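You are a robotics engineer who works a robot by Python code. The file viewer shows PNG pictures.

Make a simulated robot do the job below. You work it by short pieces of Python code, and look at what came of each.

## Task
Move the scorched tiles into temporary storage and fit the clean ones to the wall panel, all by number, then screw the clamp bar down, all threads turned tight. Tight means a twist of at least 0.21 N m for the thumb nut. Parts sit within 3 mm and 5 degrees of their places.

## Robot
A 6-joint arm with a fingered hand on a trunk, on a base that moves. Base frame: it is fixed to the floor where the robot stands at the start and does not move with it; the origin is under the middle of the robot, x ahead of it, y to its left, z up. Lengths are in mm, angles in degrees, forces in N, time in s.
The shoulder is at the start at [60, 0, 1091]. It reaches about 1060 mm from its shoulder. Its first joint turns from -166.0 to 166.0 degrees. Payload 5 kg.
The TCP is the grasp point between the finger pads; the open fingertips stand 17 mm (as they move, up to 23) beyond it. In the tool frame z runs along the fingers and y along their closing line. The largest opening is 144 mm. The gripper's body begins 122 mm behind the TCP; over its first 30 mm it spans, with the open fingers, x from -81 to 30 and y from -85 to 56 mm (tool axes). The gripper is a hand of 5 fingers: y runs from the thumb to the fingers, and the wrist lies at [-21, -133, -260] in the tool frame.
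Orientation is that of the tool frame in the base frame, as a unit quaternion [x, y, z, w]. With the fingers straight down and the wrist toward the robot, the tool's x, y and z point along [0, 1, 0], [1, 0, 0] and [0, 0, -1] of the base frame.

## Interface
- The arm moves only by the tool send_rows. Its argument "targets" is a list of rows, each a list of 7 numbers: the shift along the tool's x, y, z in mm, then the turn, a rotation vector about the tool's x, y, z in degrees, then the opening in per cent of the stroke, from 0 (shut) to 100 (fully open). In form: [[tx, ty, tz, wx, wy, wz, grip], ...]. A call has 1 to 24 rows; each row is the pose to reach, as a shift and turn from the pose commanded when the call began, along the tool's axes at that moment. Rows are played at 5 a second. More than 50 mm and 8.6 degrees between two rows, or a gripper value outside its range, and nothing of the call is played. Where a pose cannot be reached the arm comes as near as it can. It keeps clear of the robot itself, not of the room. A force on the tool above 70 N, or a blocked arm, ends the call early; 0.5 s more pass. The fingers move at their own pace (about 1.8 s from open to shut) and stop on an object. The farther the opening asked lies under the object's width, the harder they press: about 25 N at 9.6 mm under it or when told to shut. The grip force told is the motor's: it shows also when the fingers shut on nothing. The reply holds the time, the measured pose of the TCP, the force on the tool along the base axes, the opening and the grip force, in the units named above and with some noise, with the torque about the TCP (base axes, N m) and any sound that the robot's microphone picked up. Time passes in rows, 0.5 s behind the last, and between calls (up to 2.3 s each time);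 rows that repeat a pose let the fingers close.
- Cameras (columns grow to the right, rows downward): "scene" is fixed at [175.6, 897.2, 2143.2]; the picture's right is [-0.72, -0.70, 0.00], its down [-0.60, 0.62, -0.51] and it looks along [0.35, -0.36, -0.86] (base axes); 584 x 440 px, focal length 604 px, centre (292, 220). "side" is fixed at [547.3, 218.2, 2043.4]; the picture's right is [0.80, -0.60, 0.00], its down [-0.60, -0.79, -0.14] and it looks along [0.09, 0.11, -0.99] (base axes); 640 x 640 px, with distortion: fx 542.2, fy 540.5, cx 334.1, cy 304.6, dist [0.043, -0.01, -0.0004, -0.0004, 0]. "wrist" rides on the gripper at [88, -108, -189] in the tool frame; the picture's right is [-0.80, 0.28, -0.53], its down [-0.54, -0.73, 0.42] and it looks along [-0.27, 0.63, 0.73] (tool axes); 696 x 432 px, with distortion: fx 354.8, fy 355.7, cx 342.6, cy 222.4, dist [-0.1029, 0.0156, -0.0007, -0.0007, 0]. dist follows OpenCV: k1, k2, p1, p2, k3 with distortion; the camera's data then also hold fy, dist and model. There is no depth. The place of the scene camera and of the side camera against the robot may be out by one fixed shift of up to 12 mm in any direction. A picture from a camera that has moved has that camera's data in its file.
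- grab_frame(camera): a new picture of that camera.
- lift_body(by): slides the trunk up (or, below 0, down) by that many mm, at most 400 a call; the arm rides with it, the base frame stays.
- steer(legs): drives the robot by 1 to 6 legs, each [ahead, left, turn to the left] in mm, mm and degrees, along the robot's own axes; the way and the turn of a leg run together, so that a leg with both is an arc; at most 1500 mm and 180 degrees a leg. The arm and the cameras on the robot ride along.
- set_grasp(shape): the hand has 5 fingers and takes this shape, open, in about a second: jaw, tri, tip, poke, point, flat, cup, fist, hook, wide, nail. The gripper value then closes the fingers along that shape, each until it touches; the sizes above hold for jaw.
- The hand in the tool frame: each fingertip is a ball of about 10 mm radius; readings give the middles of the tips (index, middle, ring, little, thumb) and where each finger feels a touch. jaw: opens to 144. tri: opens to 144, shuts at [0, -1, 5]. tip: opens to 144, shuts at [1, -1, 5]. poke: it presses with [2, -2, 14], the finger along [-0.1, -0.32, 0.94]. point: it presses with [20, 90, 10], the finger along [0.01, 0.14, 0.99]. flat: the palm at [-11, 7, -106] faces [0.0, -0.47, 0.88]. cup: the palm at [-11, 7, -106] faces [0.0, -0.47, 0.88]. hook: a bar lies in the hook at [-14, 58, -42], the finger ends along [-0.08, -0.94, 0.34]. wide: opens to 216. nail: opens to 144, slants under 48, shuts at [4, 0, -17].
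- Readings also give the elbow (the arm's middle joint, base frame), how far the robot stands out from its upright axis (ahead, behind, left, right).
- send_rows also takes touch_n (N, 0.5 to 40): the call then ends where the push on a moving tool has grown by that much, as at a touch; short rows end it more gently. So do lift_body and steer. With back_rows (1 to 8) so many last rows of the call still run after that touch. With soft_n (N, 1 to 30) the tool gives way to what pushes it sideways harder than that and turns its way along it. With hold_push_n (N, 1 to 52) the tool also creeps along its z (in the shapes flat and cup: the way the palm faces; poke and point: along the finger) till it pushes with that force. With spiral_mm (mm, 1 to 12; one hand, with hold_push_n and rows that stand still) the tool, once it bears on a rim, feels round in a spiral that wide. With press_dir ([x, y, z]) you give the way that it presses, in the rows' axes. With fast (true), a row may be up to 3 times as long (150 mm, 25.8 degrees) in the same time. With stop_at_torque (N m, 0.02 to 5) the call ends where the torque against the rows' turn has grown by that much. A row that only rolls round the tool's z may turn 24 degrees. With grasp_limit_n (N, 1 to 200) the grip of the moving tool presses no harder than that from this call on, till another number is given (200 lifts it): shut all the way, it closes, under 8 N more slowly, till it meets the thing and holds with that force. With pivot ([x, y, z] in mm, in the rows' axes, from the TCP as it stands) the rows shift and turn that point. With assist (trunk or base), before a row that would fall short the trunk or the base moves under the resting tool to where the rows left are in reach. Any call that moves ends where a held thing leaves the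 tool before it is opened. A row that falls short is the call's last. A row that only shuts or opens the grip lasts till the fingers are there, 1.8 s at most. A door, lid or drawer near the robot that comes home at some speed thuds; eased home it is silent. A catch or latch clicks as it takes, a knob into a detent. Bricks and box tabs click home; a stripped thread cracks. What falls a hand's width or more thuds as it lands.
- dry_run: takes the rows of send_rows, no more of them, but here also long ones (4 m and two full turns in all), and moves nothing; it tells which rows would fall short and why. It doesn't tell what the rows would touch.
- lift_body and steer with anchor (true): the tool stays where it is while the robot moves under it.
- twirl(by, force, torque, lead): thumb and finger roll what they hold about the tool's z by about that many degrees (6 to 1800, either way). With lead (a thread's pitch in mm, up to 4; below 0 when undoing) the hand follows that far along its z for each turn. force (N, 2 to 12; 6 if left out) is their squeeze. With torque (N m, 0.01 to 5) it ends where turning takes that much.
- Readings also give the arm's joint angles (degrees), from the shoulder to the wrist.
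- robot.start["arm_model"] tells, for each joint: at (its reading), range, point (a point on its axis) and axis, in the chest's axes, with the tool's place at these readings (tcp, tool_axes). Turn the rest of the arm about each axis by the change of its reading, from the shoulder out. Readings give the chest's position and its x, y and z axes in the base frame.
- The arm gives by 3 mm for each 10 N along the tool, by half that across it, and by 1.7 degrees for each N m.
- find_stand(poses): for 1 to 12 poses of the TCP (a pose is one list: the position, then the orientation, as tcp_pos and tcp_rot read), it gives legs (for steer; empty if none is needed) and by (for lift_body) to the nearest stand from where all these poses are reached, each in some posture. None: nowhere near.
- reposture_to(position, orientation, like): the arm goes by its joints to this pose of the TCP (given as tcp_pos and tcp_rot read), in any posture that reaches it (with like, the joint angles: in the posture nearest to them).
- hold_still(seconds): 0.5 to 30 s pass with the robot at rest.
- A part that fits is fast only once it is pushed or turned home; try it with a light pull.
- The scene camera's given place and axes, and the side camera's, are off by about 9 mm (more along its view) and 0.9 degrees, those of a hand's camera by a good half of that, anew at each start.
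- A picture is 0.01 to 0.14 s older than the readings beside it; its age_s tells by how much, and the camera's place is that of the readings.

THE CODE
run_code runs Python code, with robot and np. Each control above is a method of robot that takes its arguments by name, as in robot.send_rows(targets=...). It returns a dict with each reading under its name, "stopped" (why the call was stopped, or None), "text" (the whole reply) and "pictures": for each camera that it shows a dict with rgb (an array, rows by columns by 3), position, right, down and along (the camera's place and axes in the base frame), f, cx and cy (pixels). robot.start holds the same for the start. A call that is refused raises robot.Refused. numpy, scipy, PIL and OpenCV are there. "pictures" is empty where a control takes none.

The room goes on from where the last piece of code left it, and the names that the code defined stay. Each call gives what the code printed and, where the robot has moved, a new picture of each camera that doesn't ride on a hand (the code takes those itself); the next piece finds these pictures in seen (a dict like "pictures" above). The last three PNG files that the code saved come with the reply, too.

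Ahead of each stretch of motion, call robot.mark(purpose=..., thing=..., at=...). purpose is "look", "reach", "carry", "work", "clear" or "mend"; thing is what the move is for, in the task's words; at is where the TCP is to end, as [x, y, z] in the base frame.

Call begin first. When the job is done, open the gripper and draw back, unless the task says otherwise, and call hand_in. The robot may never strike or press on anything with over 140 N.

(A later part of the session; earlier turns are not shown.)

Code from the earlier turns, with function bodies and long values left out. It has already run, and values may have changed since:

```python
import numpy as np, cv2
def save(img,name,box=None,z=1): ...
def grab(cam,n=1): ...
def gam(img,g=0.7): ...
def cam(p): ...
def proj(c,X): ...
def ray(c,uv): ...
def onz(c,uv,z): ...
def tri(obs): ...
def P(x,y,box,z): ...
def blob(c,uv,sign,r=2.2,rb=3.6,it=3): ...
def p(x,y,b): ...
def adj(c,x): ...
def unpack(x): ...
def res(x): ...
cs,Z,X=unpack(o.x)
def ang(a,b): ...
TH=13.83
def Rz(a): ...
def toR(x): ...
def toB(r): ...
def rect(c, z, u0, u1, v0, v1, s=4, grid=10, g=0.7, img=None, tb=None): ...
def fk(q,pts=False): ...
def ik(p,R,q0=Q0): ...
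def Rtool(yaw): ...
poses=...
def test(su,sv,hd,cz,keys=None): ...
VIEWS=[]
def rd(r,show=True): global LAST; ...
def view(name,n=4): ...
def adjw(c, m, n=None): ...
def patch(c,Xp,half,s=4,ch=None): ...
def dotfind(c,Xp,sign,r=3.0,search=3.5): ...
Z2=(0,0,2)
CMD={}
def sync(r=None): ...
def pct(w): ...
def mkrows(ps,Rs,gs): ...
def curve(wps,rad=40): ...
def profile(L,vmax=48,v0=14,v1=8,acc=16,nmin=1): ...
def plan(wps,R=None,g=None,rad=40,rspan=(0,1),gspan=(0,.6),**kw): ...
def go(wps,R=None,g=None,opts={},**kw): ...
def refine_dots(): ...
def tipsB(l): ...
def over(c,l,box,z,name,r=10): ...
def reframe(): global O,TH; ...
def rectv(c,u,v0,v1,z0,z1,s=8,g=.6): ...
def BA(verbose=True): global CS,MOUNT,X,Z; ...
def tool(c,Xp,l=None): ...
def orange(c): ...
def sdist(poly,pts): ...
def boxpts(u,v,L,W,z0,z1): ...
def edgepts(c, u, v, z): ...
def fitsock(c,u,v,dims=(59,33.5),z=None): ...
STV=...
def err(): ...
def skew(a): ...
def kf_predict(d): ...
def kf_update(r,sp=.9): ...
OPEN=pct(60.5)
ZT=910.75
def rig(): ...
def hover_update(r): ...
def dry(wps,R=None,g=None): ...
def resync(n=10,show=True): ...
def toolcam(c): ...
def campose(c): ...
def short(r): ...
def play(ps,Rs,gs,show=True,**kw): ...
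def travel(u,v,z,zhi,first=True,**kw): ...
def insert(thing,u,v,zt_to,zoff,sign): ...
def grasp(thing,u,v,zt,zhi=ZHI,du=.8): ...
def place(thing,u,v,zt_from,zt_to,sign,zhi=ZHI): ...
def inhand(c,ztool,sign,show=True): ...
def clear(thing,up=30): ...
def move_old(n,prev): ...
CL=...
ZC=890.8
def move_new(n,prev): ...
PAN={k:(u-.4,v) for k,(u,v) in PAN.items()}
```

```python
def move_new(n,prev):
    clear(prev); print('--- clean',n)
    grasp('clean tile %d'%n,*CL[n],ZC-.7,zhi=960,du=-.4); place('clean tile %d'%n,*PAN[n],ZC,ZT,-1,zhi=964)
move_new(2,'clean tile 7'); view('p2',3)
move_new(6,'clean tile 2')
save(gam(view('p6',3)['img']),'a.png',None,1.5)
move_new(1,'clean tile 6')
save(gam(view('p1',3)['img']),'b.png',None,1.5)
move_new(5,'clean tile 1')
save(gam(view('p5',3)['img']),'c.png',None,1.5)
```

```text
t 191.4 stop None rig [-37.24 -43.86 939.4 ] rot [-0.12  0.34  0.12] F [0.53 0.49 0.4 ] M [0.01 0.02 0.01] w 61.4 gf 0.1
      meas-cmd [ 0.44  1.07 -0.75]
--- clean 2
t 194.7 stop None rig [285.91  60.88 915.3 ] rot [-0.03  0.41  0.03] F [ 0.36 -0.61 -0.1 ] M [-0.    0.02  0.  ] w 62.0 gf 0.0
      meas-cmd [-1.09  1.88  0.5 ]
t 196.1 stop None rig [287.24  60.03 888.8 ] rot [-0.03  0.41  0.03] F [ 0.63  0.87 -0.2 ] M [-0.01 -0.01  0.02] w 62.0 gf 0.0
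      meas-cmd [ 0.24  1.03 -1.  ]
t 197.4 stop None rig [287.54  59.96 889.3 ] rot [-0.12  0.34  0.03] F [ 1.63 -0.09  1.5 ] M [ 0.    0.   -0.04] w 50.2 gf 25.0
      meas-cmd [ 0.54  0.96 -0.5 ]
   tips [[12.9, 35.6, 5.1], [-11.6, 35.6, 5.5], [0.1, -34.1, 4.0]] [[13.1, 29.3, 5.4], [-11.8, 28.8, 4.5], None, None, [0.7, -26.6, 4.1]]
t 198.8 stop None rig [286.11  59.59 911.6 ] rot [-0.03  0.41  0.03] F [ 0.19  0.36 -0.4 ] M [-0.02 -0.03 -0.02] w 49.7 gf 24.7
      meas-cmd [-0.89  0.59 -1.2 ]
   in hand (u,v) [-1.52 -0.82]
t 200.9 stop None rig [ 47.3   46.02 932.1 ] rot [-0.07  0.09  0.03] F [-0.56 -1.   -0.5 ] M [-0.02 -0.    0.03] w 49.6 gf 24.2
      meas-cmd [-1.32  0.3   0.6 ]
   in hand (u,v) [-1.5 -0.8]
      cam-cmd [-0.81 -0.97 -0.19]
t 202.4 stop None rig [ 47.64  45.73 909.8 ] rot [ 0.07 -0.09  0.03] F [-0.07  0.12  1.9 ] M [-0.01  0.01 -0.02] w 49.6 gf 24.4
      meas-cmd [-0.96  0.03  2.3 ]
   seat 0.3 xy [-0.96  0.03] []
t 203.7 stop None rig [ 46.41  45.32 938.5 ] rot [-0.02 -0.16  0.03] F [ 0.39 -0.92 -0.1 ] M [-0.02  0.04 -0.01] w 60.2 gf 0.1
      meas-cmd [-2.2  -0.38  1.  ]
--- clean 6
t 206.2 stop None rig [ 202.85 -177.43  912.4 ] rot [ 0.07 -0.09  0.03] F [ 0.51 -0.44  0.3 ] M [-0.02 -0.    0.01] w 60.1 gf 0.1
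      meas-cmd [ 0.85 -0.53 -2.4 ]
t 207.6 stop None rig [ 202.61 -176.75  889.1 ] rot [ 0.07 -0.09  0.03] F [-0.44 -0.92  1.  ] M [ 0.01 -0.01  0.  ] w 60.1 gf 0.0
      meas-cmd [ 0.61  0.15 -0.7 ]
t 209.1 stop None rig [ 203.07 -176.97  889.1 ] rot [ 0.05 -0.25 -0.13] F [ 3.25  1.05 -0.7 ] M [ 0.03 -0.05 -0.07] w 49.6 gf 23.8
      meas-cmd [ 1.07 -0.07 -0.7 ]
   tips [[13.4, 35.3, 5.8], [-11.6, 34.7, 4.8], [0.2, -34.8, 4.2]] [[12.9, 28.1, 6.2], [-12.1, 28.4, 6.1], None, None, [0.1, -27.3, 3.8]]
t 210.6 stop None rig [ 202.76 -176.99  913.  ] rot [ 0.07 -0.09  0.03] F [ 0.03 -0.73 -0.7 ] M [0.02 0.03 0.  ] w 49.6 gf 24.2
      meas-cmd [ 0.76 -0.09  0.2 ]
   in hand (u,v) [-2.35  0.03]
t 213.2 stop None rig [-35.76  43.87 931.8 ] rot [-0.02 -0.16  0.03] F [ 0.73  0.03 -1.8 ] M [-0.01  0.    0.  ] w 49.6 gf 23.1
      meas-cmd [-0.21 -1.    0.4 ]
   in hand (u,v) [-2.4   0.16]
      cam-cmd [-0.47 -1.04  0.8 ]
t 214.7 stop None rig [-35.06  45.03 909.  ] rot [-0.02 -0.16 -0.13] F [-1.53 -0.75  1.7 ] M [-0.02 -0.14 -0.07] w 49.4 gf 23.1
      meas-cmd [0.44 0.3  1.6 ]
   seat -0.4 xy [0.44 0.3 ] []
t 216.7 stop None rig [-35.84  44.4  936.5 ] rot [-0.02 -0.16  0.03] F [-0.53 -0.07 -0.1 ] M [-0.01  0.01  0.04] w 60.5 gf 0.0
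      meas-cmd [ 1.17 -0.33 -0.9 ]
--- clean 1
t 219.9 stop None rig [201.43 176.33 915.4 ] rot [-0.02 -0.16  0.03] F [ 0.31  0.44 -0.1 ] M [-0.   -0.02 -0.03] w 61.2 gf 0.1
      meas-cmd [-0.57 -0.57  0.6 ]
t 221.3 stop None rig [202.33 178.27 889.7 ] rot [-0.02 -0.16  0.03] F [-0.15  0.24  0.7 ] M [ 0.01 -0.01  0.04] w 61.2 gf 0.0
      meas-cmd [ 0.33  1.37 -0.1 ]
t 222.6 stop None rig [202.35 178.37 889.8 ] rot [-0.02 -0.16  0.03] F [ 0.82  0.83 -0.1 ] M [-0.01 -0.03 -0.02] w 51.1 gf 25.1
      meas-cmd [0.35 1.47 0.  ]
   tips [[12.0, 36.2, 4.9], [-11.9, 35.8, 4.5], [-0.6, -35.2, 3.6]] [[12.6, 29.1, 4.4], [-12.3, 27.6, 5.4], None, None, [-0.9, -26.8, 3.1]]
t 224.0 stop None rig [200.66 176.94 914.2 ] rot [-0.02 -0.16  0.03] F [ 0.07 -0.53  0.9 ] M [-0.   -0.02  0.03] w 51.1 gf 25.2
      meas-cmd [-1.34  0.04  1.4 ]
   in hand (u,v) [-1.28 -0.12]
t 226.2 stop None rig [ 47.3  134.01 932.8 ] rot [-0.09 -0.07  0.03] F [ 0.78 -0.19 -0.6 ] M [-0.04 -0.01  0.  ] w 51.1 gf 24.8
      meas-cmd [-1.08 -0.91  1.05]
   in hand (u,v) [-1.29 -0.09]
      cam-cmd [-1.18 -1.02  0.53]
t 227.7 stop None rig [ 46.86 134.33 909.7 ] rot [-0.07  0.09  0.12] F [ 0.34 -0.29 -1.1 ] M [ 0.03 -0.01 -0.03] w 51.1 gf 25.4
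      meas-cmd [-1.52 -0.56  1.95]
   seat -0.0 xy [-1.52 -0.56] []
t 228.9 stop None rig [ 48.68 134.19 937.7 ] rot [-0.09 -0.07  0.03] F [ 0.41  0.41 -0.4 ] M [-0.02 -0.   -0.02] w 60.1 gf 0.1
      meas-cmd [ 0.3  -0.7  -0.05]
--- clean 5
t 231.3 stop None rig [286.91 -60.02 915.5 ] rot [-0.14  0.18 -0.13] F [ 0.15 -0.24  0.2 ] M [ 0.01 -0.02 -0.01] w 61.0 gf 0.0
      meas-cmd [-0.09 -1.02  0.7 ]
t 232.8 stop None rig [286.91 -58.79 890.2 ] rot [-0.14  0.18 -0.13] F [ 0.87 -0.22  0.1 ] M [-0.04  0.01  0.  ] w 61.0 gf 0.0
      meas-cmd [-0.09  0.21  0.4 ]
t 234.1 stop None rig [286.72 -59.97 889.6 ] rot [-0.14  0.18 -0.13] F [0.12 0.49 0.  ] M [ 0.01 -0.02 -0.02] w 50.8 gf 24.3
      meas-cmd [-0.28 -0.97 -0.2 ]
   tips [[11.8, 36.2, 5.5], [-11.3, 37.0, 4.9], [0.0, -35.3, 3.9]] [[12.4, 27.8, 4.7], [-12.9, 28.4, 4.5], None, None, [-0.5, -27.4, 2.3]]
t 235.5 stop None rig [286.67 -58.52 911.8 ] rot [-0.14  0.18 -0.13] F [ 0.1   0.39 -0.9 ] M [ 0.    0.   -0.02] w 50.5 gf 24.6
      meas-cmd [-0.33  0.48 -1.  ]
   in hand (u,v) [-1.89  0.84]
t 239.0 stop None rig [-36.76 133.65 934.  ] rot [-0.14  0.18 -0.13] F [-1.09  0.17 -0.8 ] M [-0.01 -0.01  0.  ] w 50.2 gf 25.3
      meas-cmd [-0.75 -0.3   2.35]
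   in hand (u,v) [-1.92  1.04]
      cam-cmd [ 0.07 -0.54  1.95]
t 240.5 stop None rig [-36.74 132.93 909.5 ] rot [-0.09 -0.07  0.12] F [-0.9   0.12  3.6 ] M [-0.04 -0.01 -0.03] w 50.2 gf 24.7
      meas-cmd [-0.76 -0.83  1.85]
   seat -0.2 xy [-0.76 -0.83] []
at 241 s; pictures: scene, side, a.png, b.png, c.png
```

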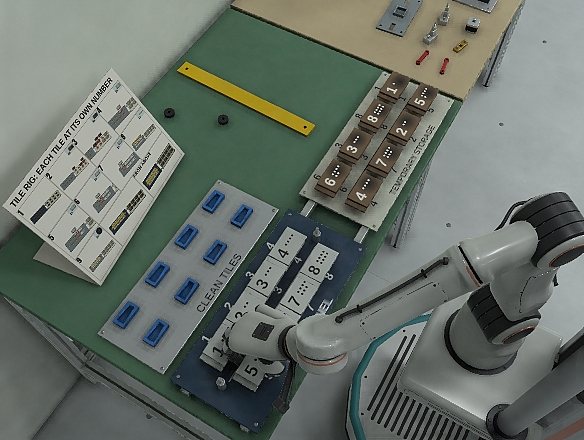

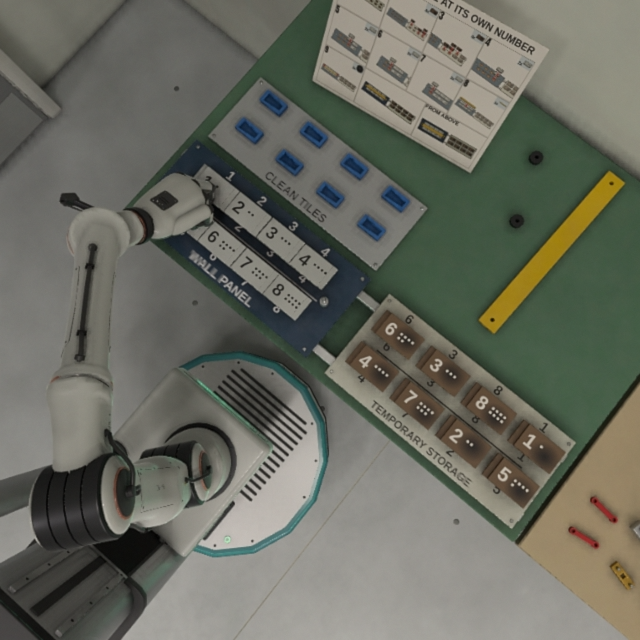

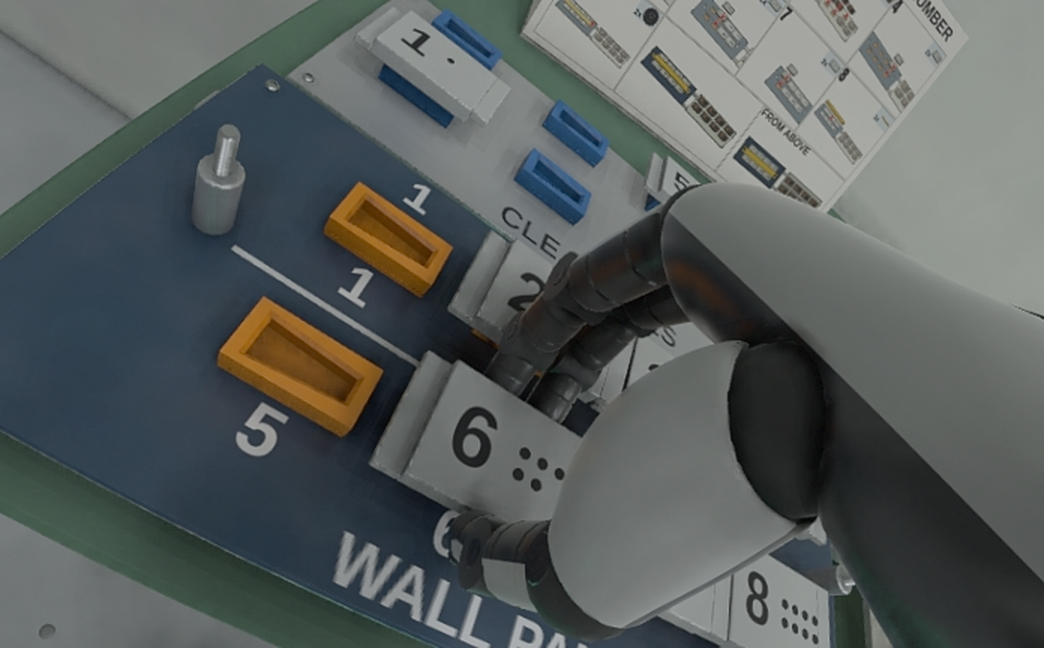

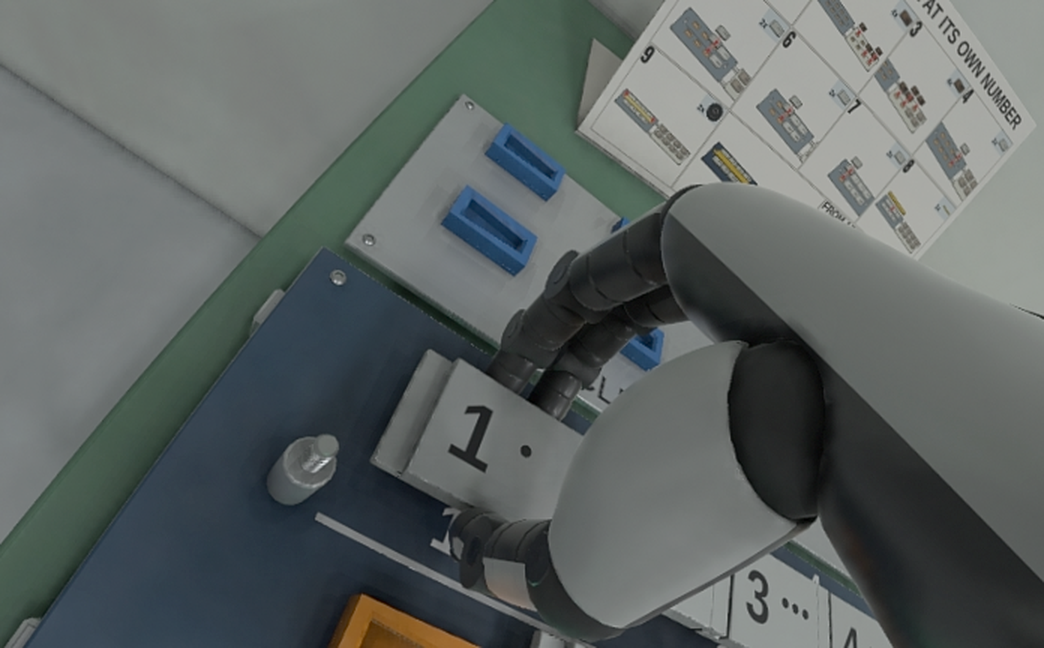

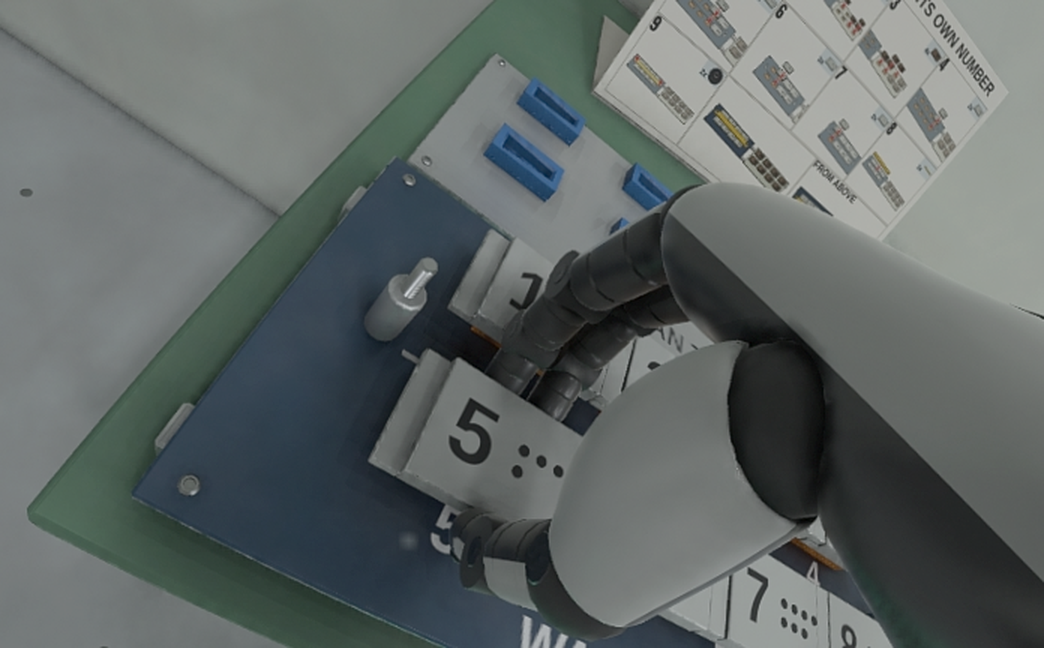

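```python
VW={c['name']:c for c in VIEWS}; print(list(VW))
def wc(n): return adjw(VW[n],MOUNT)
b1,b2=toR(X['bar1']),toR(X['bar2']); print(b1,b2,np.linalg.norm(b2-b1),np.degrees(np.arctan2(*(b2-b1)[[1,0]])),toR(X['nut1']),toR(X['nut2']))
save(np.hstack([rect(wc(n),Z['bar'],170,260,-545,-470,7) for n in('v6','s8','scorched tile 2')]),'a.png')
def crop(n,Xp,h=22,z=10):
    c=wc(n); q=proj(c,Xp); im=cv2.getRectSubPix(c['img'],(2*h,2*h),(float(q[0]-.5),float(q[1]-.5)))
    return gam(cv2.resize(im,None,fx=z,fy=z,interpolation=cv2.INTER_CUBIC),.5)
save(np.vstack([np.hstack([crop(n,X['nut1'],16,12) for n in('t6','s4','scorched tile 3','scorched tile 7')]),np.hstack([crop(n,X['nut2'],16,12) for n in('t6','s4','v2','p8')])]),'b.png')
save(np.vstack([rectv(wc(n),b1[0]-20,-545,-465,840,870,14) for n in('v6','s8','scorched tile 2')]),'c.png')
```

```text
['w0', 'v1', 'v2', 'v3', 'v4', 'v5', 'v6', 'v7', 'v8', 'scorched tile 5', 't5', 'v9', 'scorched tile 2', 't6', 'scorched tile 3', 'scorched tile 7', 'scorched tile 4', 's4', 'scorched tile 8', 's8', 'clean tile 4', 'p4', 'clean tile 8', 'p8', 'clean tile 3', 'p3', 'clean tile 7', 'p7', 'clean tile 2', 'p2', 'clean tile 6', 'p6', 'clean tile 1', 'p1', 'clean tile 5', 'p5']
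[ 208.91 -507.69  860.05] [ 618.74 -525.28  860.05] 410.19907108070316 -2.4587733543405865 [ 416.5  -415.5   867.06] [ 561.19 -359.    867.06]
at 241 s; pictures: a.png, b.png, c.png
```

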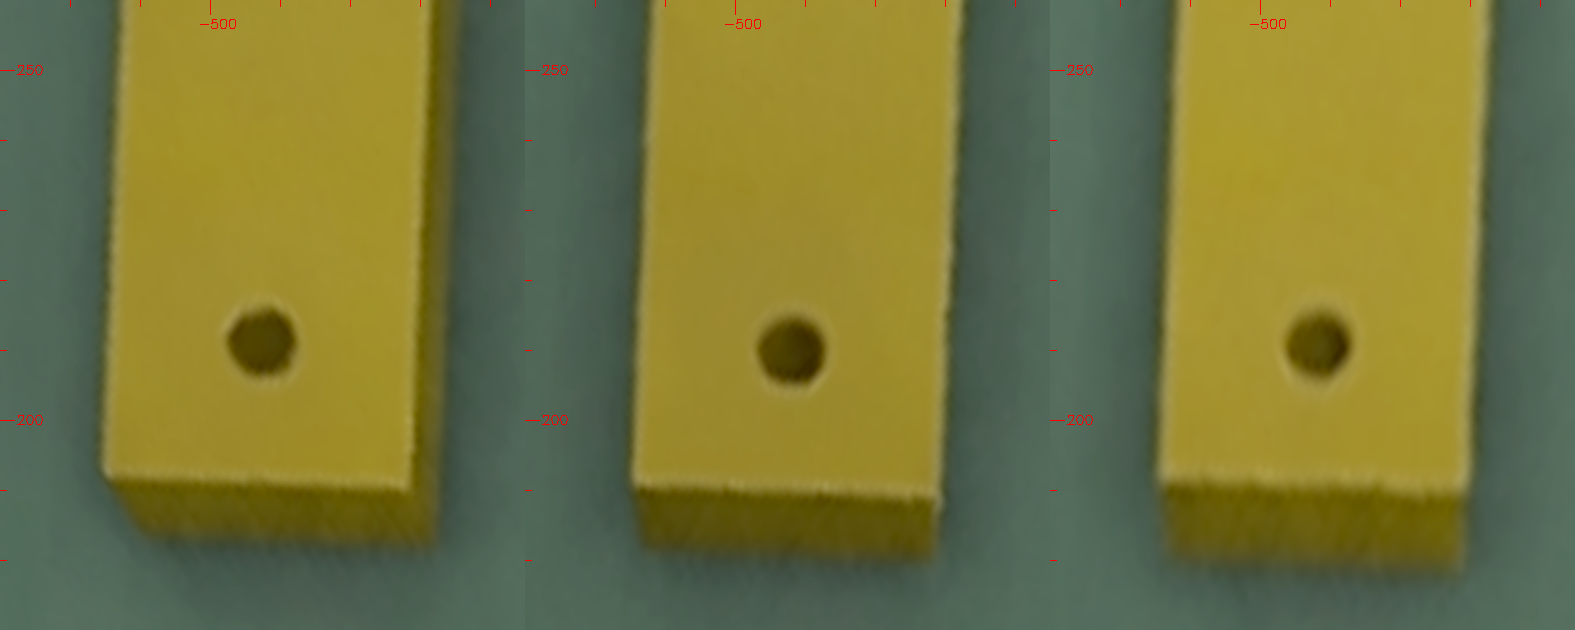

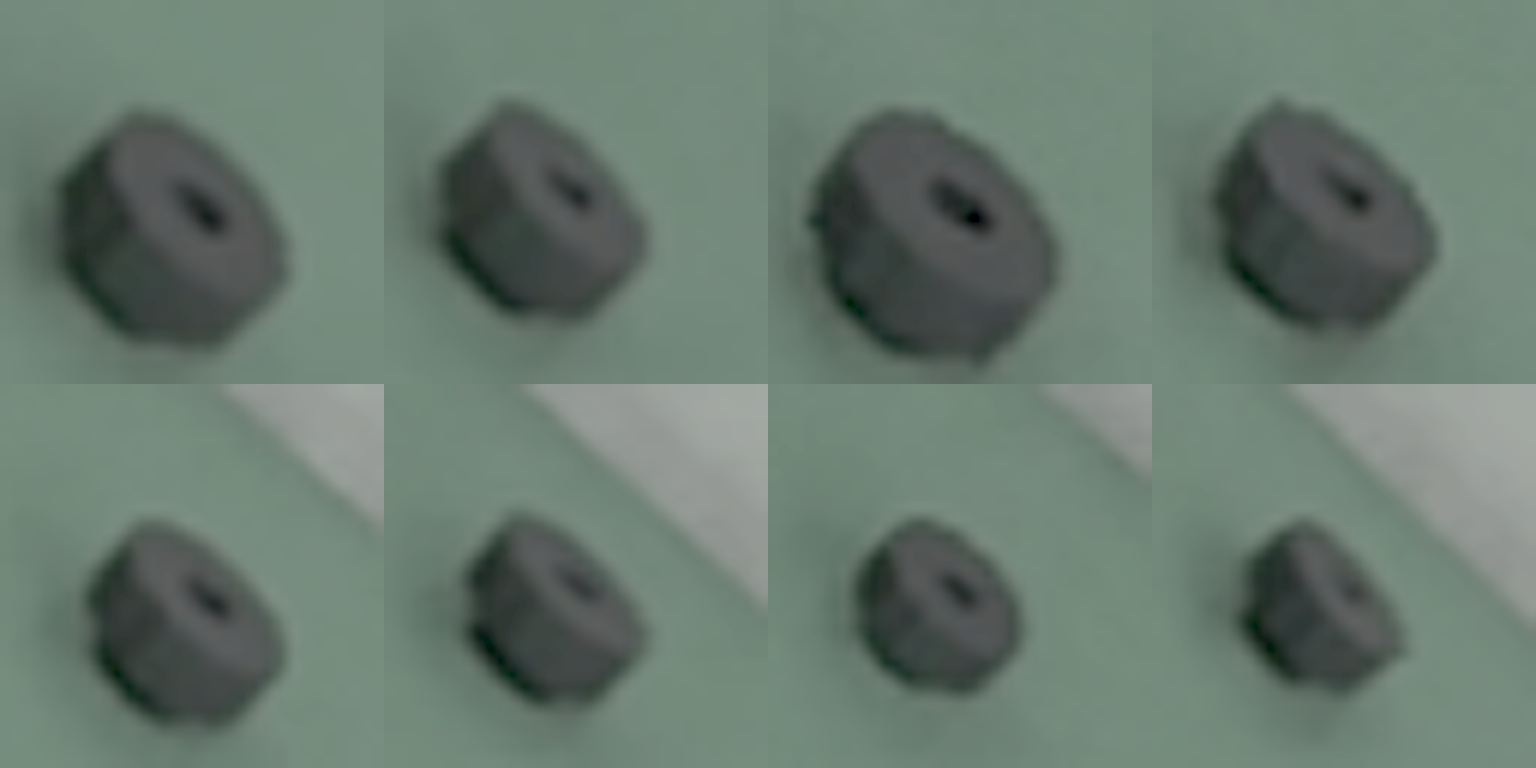

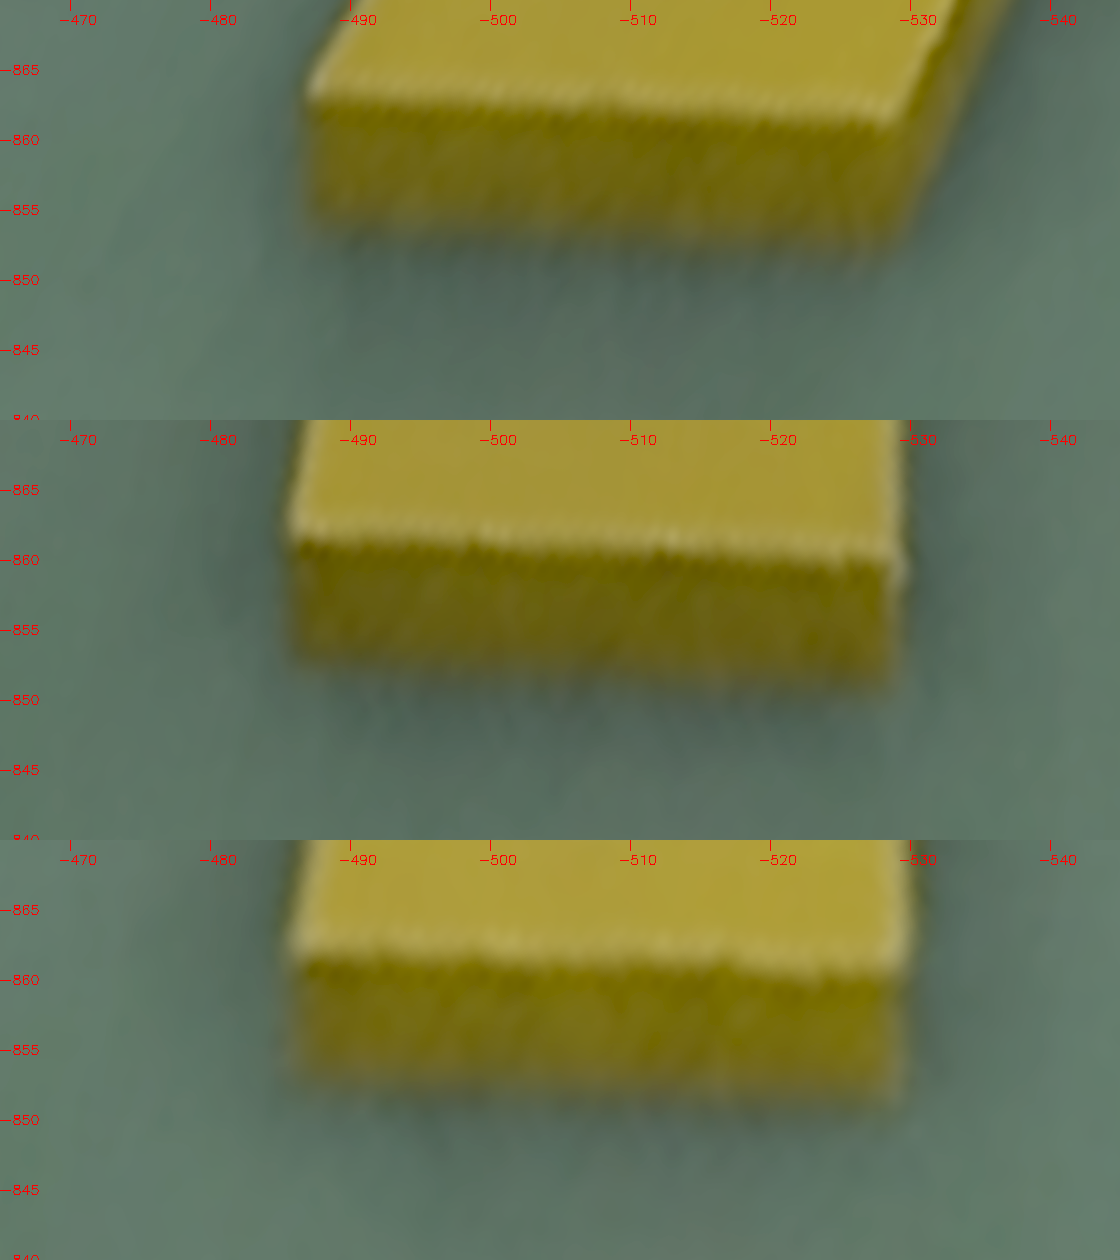

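```python
poses.update({'bar-':(414,-516.5,866,-92.5),'bar-hi':(414,-516.5,940,-92.5),'barmid':(200,-380,975,-45),'barmid2':(100,-150,975,-15),'barP':(5,0,925,0),'n1':(416,-415,867,0),'n2':(561,-359,867,5),'n2hi':(561,-359,920,5),'postL':(5,205,935,0),'postR':(5,-205,935,0),'postRhi':(5,-205,975,0)})
ks=['bar-','bar-hi','barmid','barmid2','barP','n1','n2','n2hi','postL','postR','postRhi']
test(-372,-440,TH,1040,ks)
print('card top right',toR(tri([(CS['sc'],p(668,106,(0,50,6))),(CS['si'],p(1494,298,(300,0,6))),(CS['v3'],p(1329,190,Z2))])[0]))
print('card bottom right',toR(tri([(CS['sc'],p(1108,622,(0,50,6))),(CS['si'],p(1025,1040,(300,0,6))),(CS['v1'],p(621,292,Z2))])[0]))
def cropm(n,Xp,h=25,z=8):
    im=crop(n,Xp,h,z).copy(); cv2.drawMarker(im,(h*z,h*z),(255,0,0),0,10); return im
PL=toB([5,205,931]); PR=toB([5,-205,931])
save(np.vstack([np.hstack([cropm(n,PL) for n in('v3','v8','p6','p1')]),np.hstack([cropm(n,PR) for n in('v2','t6','s4','scorched tile 4')])]),'a.png')
```

```text
stand -372 -440 13.939651690838048 1040 [ 313.53   34.88 1040.  ]
   bar- [ -5.  55.   0.  53. -66.  96.  77.] 0.0
   barP [-66.   9.   0. 115. -62.  58.  80.] 0.0
   n1 [-0. 33.  0. 89. -7. 24. -5.] 0.0
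   n2 [ -4.  63.   0.  37. -12.  49. -15.] 0.0
   postL [-74.  38.   0.  71. -61.  77.  67.] 0.0
   postR [-49. -20.   0. 143. -57.  47.  68.] 0.0
   bar-hi [ -5.  52.   0.  48. -70. 105.  68.] 0.0
   barmid [-19.   1.   0. 117. -60.  62.  72.] 0.0
   barmid2 [-48.  -1.   0. 119. -59.  60.  71.] 0.0
   n2hi [ -4.  63.   0.  31. -14.  58. -17.] 0.0
   postRhi [-49. -23.   0. 139. -54.  53.  60.] 0.0
card top right [ 592.94 -247.45 1115.77]
card bottom right [ 443.99 -267.93  856.78]
at 241 s; pictures: a.png
```

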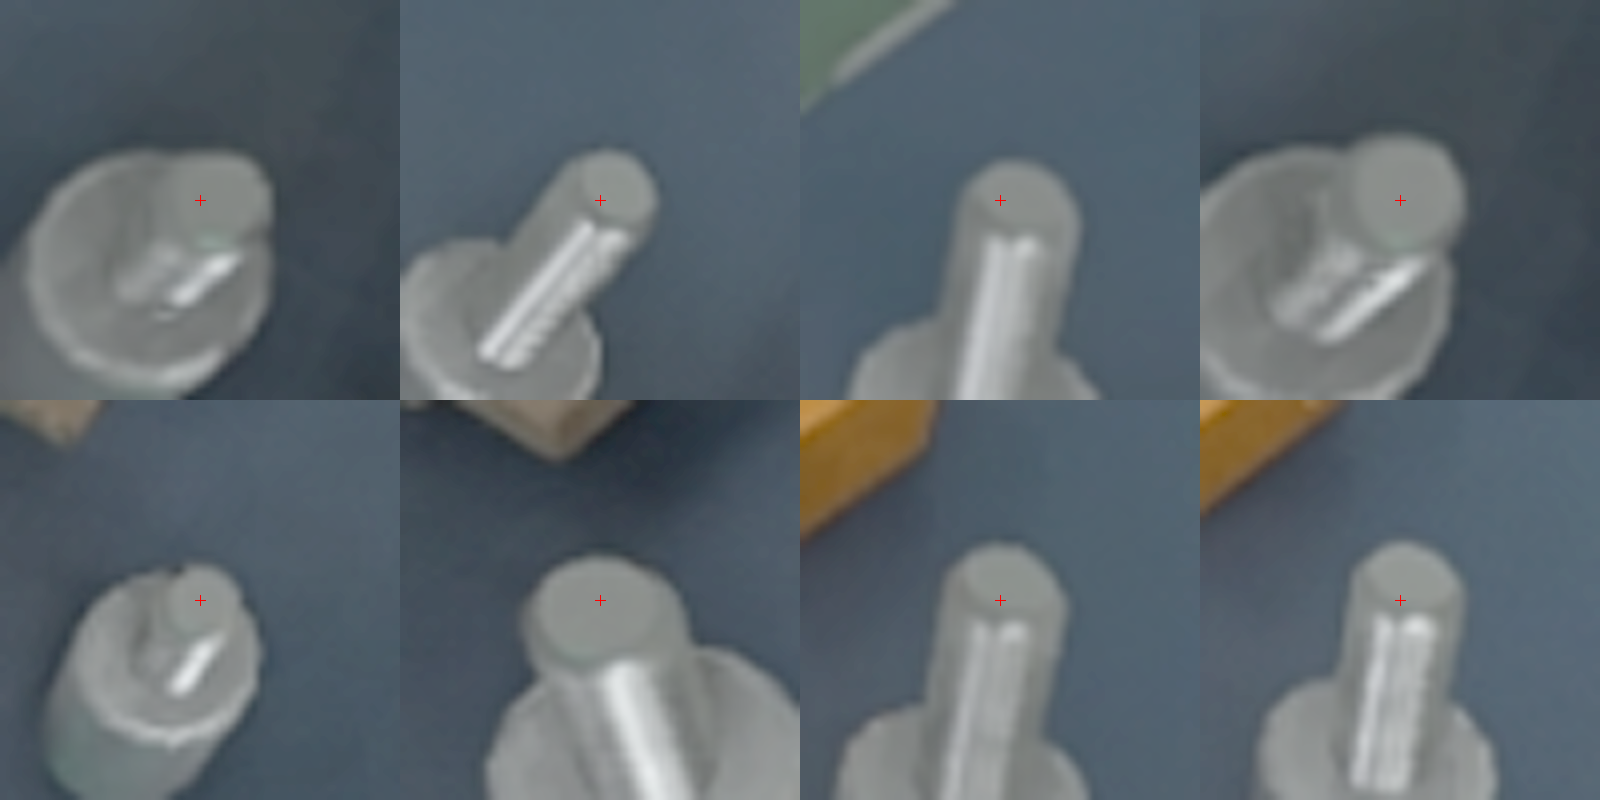

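```python
def fromcrop(n,Xp,xy,h=25,z=8): c=wc(n); return c,proj(c,Xp)+(np.array(xy)-h*z)/z
for nm,Xp,ob in(('L',PL,[('v3',(213,196)),('v8',(210,187)),('p6',(215,195)),('p1',(202,192))]),('R',PR,[('v2',(204,196)),('t6',(197,206)),('s4',(208,175)),('scorched tile 4',(205,175))])):
    a,b=tri([fromcrop(n,Xp,xy) for n,xy in ob]); print(nm,toR(a),b)
clear('clean tile 5')
BARC=(b1+b2)/2; BARY=-90+np.degrees(np.arctan2(*(b2-b1)[[1,0]]))
robot.mark(purpose='reach',thing='clamp bar',at=toB([BARC[0],BARC[1],866]).tolist())
rd(robot.lift_body(by=68))
x,y,hd=LAST['robot x, y, heading']; d=(toB([-372,-440,0])-[x,y,0])@Rz(hd); print(d)
r=rd(robot.steer(legs=[[float(d[0]),float(d[1]),0]])); print(r['text'])
resync(14)
w1=view('w1'); save(gam(w1['img']),'a.png',None,2)
```

```text
L [  5.57 204.72 931.68] [array([-0.4, -0.4]), array([-0.1,  0.7]), array([-0.6, -0.4]), array([ 1.2, -0.1])]
R [   4.34 -205.55  934.21] [array([0.3, 0.5]), array([-0.7, -2.1]), array([-0.1,  0.2]), array([0.1, 0.8])]
t 241.8 stop None rig [-37.97 133.34 937.7 ] rot [0.   0.   0.03] F [-0.22 -0.46  0.1 ] M [ 0.02  0.04 -0.02] w 60.8 gf 0.1
      meas-cmd [-0.5  -0.42  0.05]
t 243.2 stop None rig [ -36.69  132.71 1004.9 ] rot [-0.25 -0.05  0.03] F [ 0.41  0.   -0.6 ] M [ 0.   -0.03  0.01] w 61.7 gf 0.2
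[ 120.05 -229.17    0.  ]
t 245.1 stop None rig [  82.56  -95.03 1005.8 ] rot [-0.16  0.02  0.19] F [-0.05 -0.19  0.2 ] M [-0.03 -0.03  0.  ] w 61.7 gf 0.0
clock: 245.1
tcp_pos: [671.6, 479.2, 1005.8]
tcp_rot: [0.615, 0.789, -0.001, 0.001]
contact_force: [0.0, -0.2, 0.2]
torque: [-0.02, -0.04, 0.0]
grip_width: 61.7
grip_force: 0.0
shape: tri
fingertips: [[11.5, 41.4, 6.4], [-11.5, 41.1, 5.9], [-35.3, -10.4, -78.1], [-52.0, -10.7, -88.5], [0.5, -42.4, 4.5]]
joint angles: [-50.7, -2.5, 0.0, 115.8, -53.5, 56.2, 57.2]
elbow: [380.1, 68.0, 1390.3]
trunk travel left (down, up): [-448.0, 142.0]
robot x, y, heading: [312.1, 31.1, 13.9]
stands out: [548.0, 319.0, 450.0, 319.0]
chest position: [310.9, 35.1, 1039.3]
chest axes: [[0.9703, 0.2417, -0.0002], [-0.2417, 0.9703, -0.0015], [-0.0002, 0.0015, 1.0]]
   cmd [  81.62  -96.63 1006.07] rot [-0.02 -0.05  0.17] was off [ 119.1  -230.39   68.42] meas-cmd [ 0.94  1.6  -0.27] rms 0.57 70
at 245 s; pictures: scene, side, a.png
```

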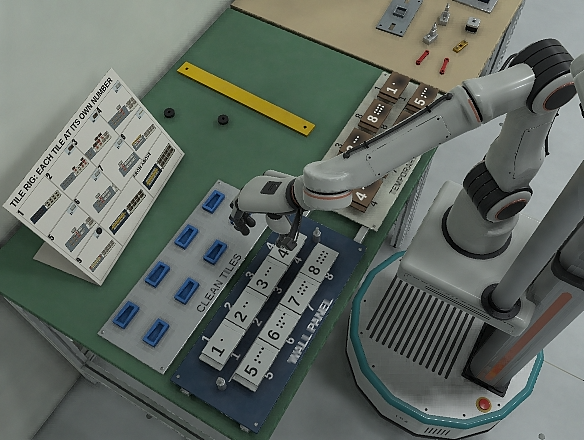

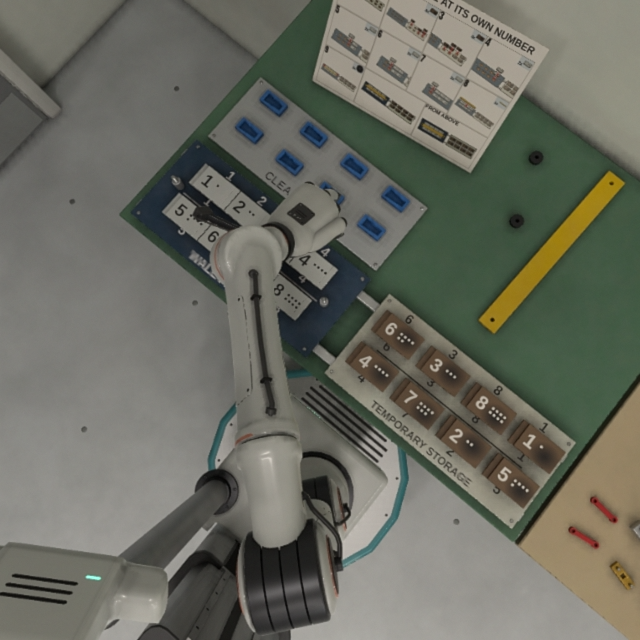

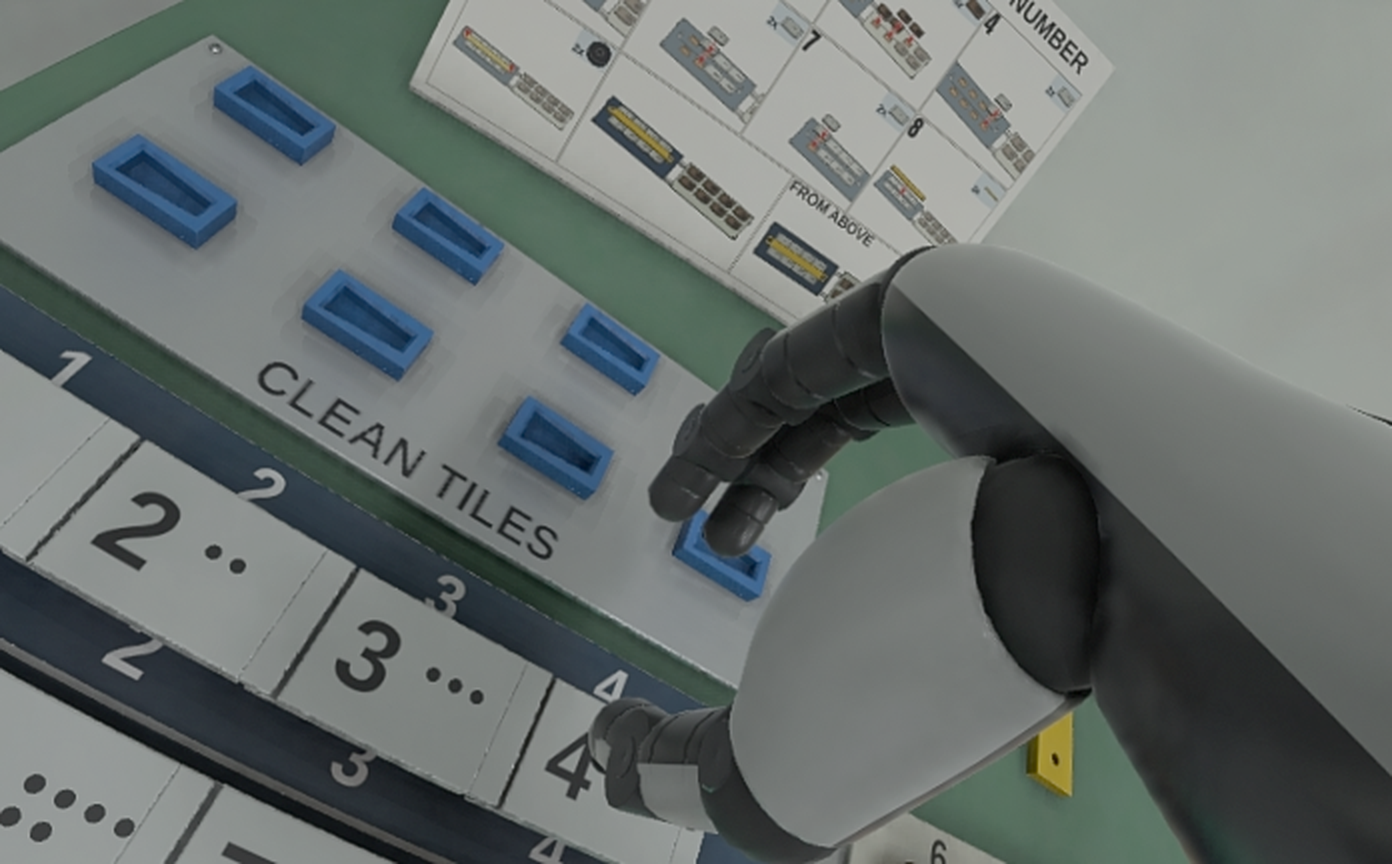

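```python
SC1=cam(grab('scene',6)); SI1=cam(grab('side',6))
def fixed(k,c): return dict(CS[k],img=c['img'])
def checktiles(cams,table,z,sign):
    for n,(u,v) in table.items():
        out=[]
        for c in cams:
            q=dotfind(c,toB([u+5.1,v-6.2,z]),sign,search=4)
            out.append(None if q is None else (toR(onz(c,q,z))[:2]-[u+5.1,v-6.2]).round(1).tolist())
        print(n,out)
PAN0={k:(u+.4,v) for k,(u,v) in PAN.items()}
checktiles([fixed('sc',SC1),fixed('si',SI1),adjw(w1,MOUNT)],PAN0,ZT,-1)
checktiles([fixed('sc',SC1),fixed('si',SI1)],STV,ZT,1)
RB=Rtool(BARY); wps=[toB([BARC[0]-25,BARC[1]+30,945]),toB([BARC[0],BARC[1],895])]
ps,Rs,gs=plan(wps,RB,pct(58),rad=[(120,60)],rspan=(0,.92),v1=6); dr=robot.dry_run(targets=mkrows(ps,Rs,gs)); print(len(ps),dr['text'])
assert 'every row is in reach' in dr
r=play(ps,Rs,gs); print(r['text'])
w2=view('w2'); save(gam(w2['img']),'a.png',None,2)
```

```text
1 [None, [0.6, 0.1], None]
2 [None, [0.4, 0.0], [0.8, 0.0]]
3 [None, None, [0.5, -0.5]]
4 [None, [-0.4, -0.1], None]
5 [None, [1.3, -0.2], None]
6 [None, None, None]
7 [None, None, None]
8 [None, [0.1, 0.6], None]
6 [None, [0.3, 0.8]]
3 [None, [0.2, 0.1]]
8 [None, [-0.5, 0.5]]
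1 [[0.2, -0.9], [0.0, -0.1]]
4 [None, [-0.1, 0.1]]
7 [None, [-0.3, 0.7]]
2 [None, [-0.1, 0.6]]
5 [None, [-0.6, 0.8]]
16 every row is in reach
fingertips at the last pose, as now bent (base frame): [[1115.0, 112.0, 889.0], [1091.0, 108.0, 889.0], [1059.0, 153.0, 973.0], [1042.0, 152.0, 983.0], [1086.0, 191.0, 891.0]]
t 249.2 stop None rig [ 417.17 -517.37  894.2 ] rot [  0.08  -0.1  -92.46] F [0.48 0.29 0.5 ] M [0.   0.01 0.  ] w 59.4 gf 0.1
      meas-cmd [ 3.35 -0.89 -0.8 ]
clock: 249.2
tcp_pos: [1098.1, 149.9, 894.2]
tcp_rot: [0.995, 0.1, 0.001, 0.0]
contact_force: [0.4, 0.4, 0.5]
torque: [0.0, 0.01, 0.0]
grip_width: 59.4
grip_force: 0.1
shape: tri
fingertips: [[12.9, 38.6, 6.1], [-12.2, 40.5, 6.2], [-35.3, -10.4, -78.1], [-52.0, -10.7, -88.5], [0.0, -40.9, 4.1]]
joint angles: [-4.5, 53.7, 0.0, 50.2, -67.7, 99.9, 73.2]
elbow: [661.5, 147.5, 1216.0]
joints allow a turn about the tool's z of: [10.0, -80.0]
trunk travel left (down, up): [-448.0, 142.0]
robot x, y, heading: [312.2, 31.0, 13.9]
stands out: [902.0, 319.0, 319.0, 319.0]
chest position: [312.9, 33.6, 1038.2]
chest axes: [[0.9704, 0.2416, -0.0018], [-0.2417, 0.9704, -0.0005], [0.0017, 0.0009, 1.0]]
at 249 s; pictures: scene, side, a.png
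```

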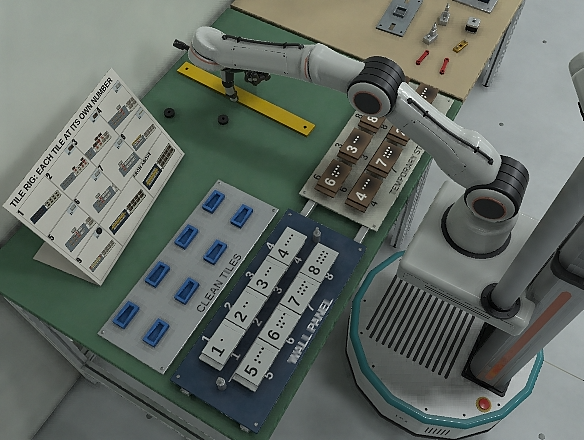

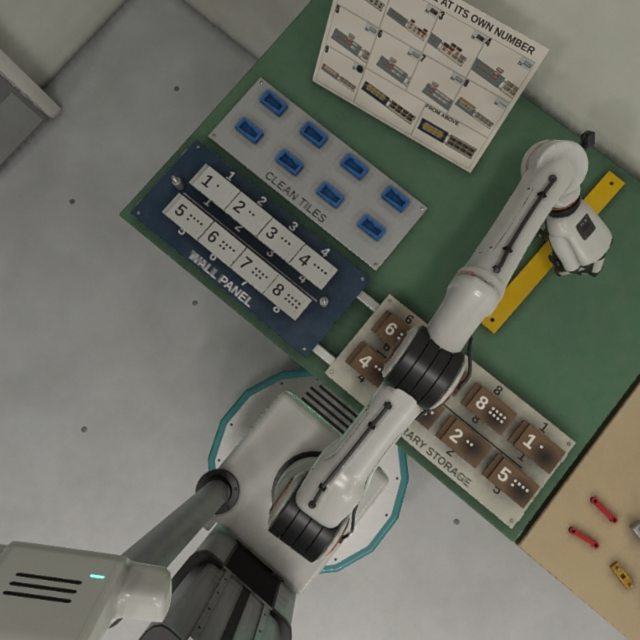

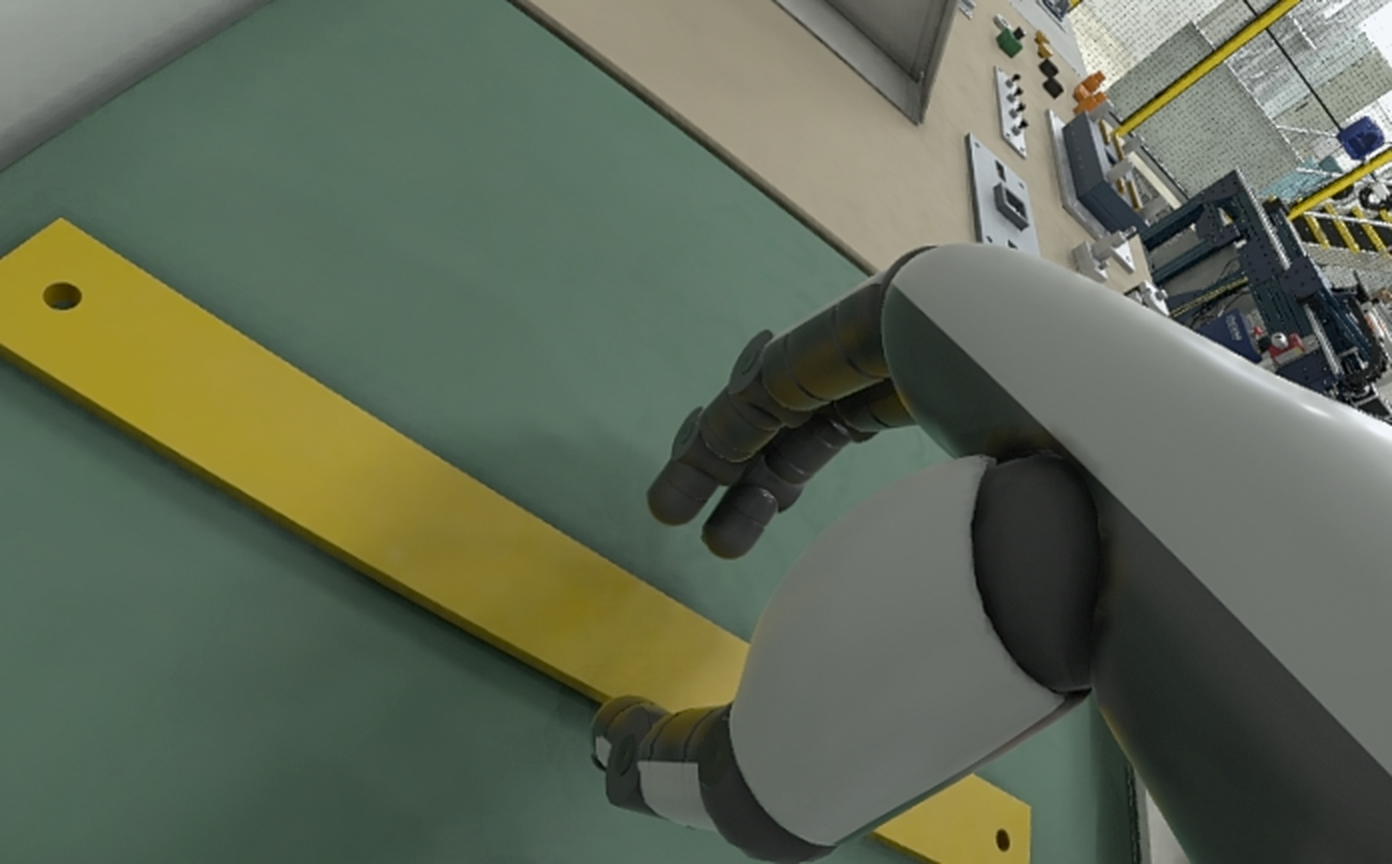

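```python
def holes(cc,guess,s=8):
    # centre of a dark hole in the yellow top, on the plane of guess
    t=(np.arange(int(24*s))+.5)/s-12; a,b=np.meshgrid(t,t); q=np.array(guess,float)
    for _ in range(3):
        m=(proj(cc,np.stack([q[0]+a,q[1]+b,np.full_like(a,q[2])],-1))-.5).astype(np.float32)
        g=cv2.remap(cc['img'][...,:2].astype(np.float32).mean(2),m[...,0],m[...,1],cv2.INTER_CUBIC,borderMode=cv2.BORDER_REPLICATE)
        d=np.hypot(a,b); bg=np.median(g[(d>7.5)&(d<10)]); w_=np.clip((bg-g)/bg,0,1); w_=np.clip((w_-.12)/.2,0,1)*(d<9)
        q[:2]+=np.array([(w_*a).sum(),(w_*b).sum()])/w_.sum()
    return q,2*np.sqrt(w_.sum()/s/s/np.pi)
cc=adjw(w2,MOUNT)
for z in(858,860,862):
    h2,d2=holes(cc,onz(cc,p(62,296,Z2),z)); h1,d1=holes(cc,onz(cc,p(1003,840,Z2),z))
    print(z,toR(h1),toR(h2),d1,d2,np.linalg.norm(h2-h1),toR((h1+h2)/2),np.degrees(np.arctan2(*(toR(h2)-toR(h1))[[1,0]])))
print(toR(campose(w2)[0]),toR(CMD['p']))
save(gam(w2['img']),'a.png',(0,100,100,200),8)
```

```text
858 [ 209.17 -506.62  858.  ] [ 623.74 -524.95  858.  ] 10.408594 10.194746 414.97722676214767 [ 416.46 -515.78  858.  ] -2.5312125599115607
860 [ 211.83 -505.84  860.  ] [ 622.7  -524.01  860.  ] 10.315993 10.10326 411.27253750816834 [ 417.26 -514.92  860.  ] -2.531179489678473
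862 [ 214.49 -505.07  862.  ] [ 621.66 -523.07  862.  ] 10.222168 10.012116 407.5671976732687 [ 418.07 -514.07  862.  ] -2.531276354052638
[ 417.14 -518.03  894.74] [ 413.82 -516.49  895.  ]
at 249 s; pictures: a.png
```

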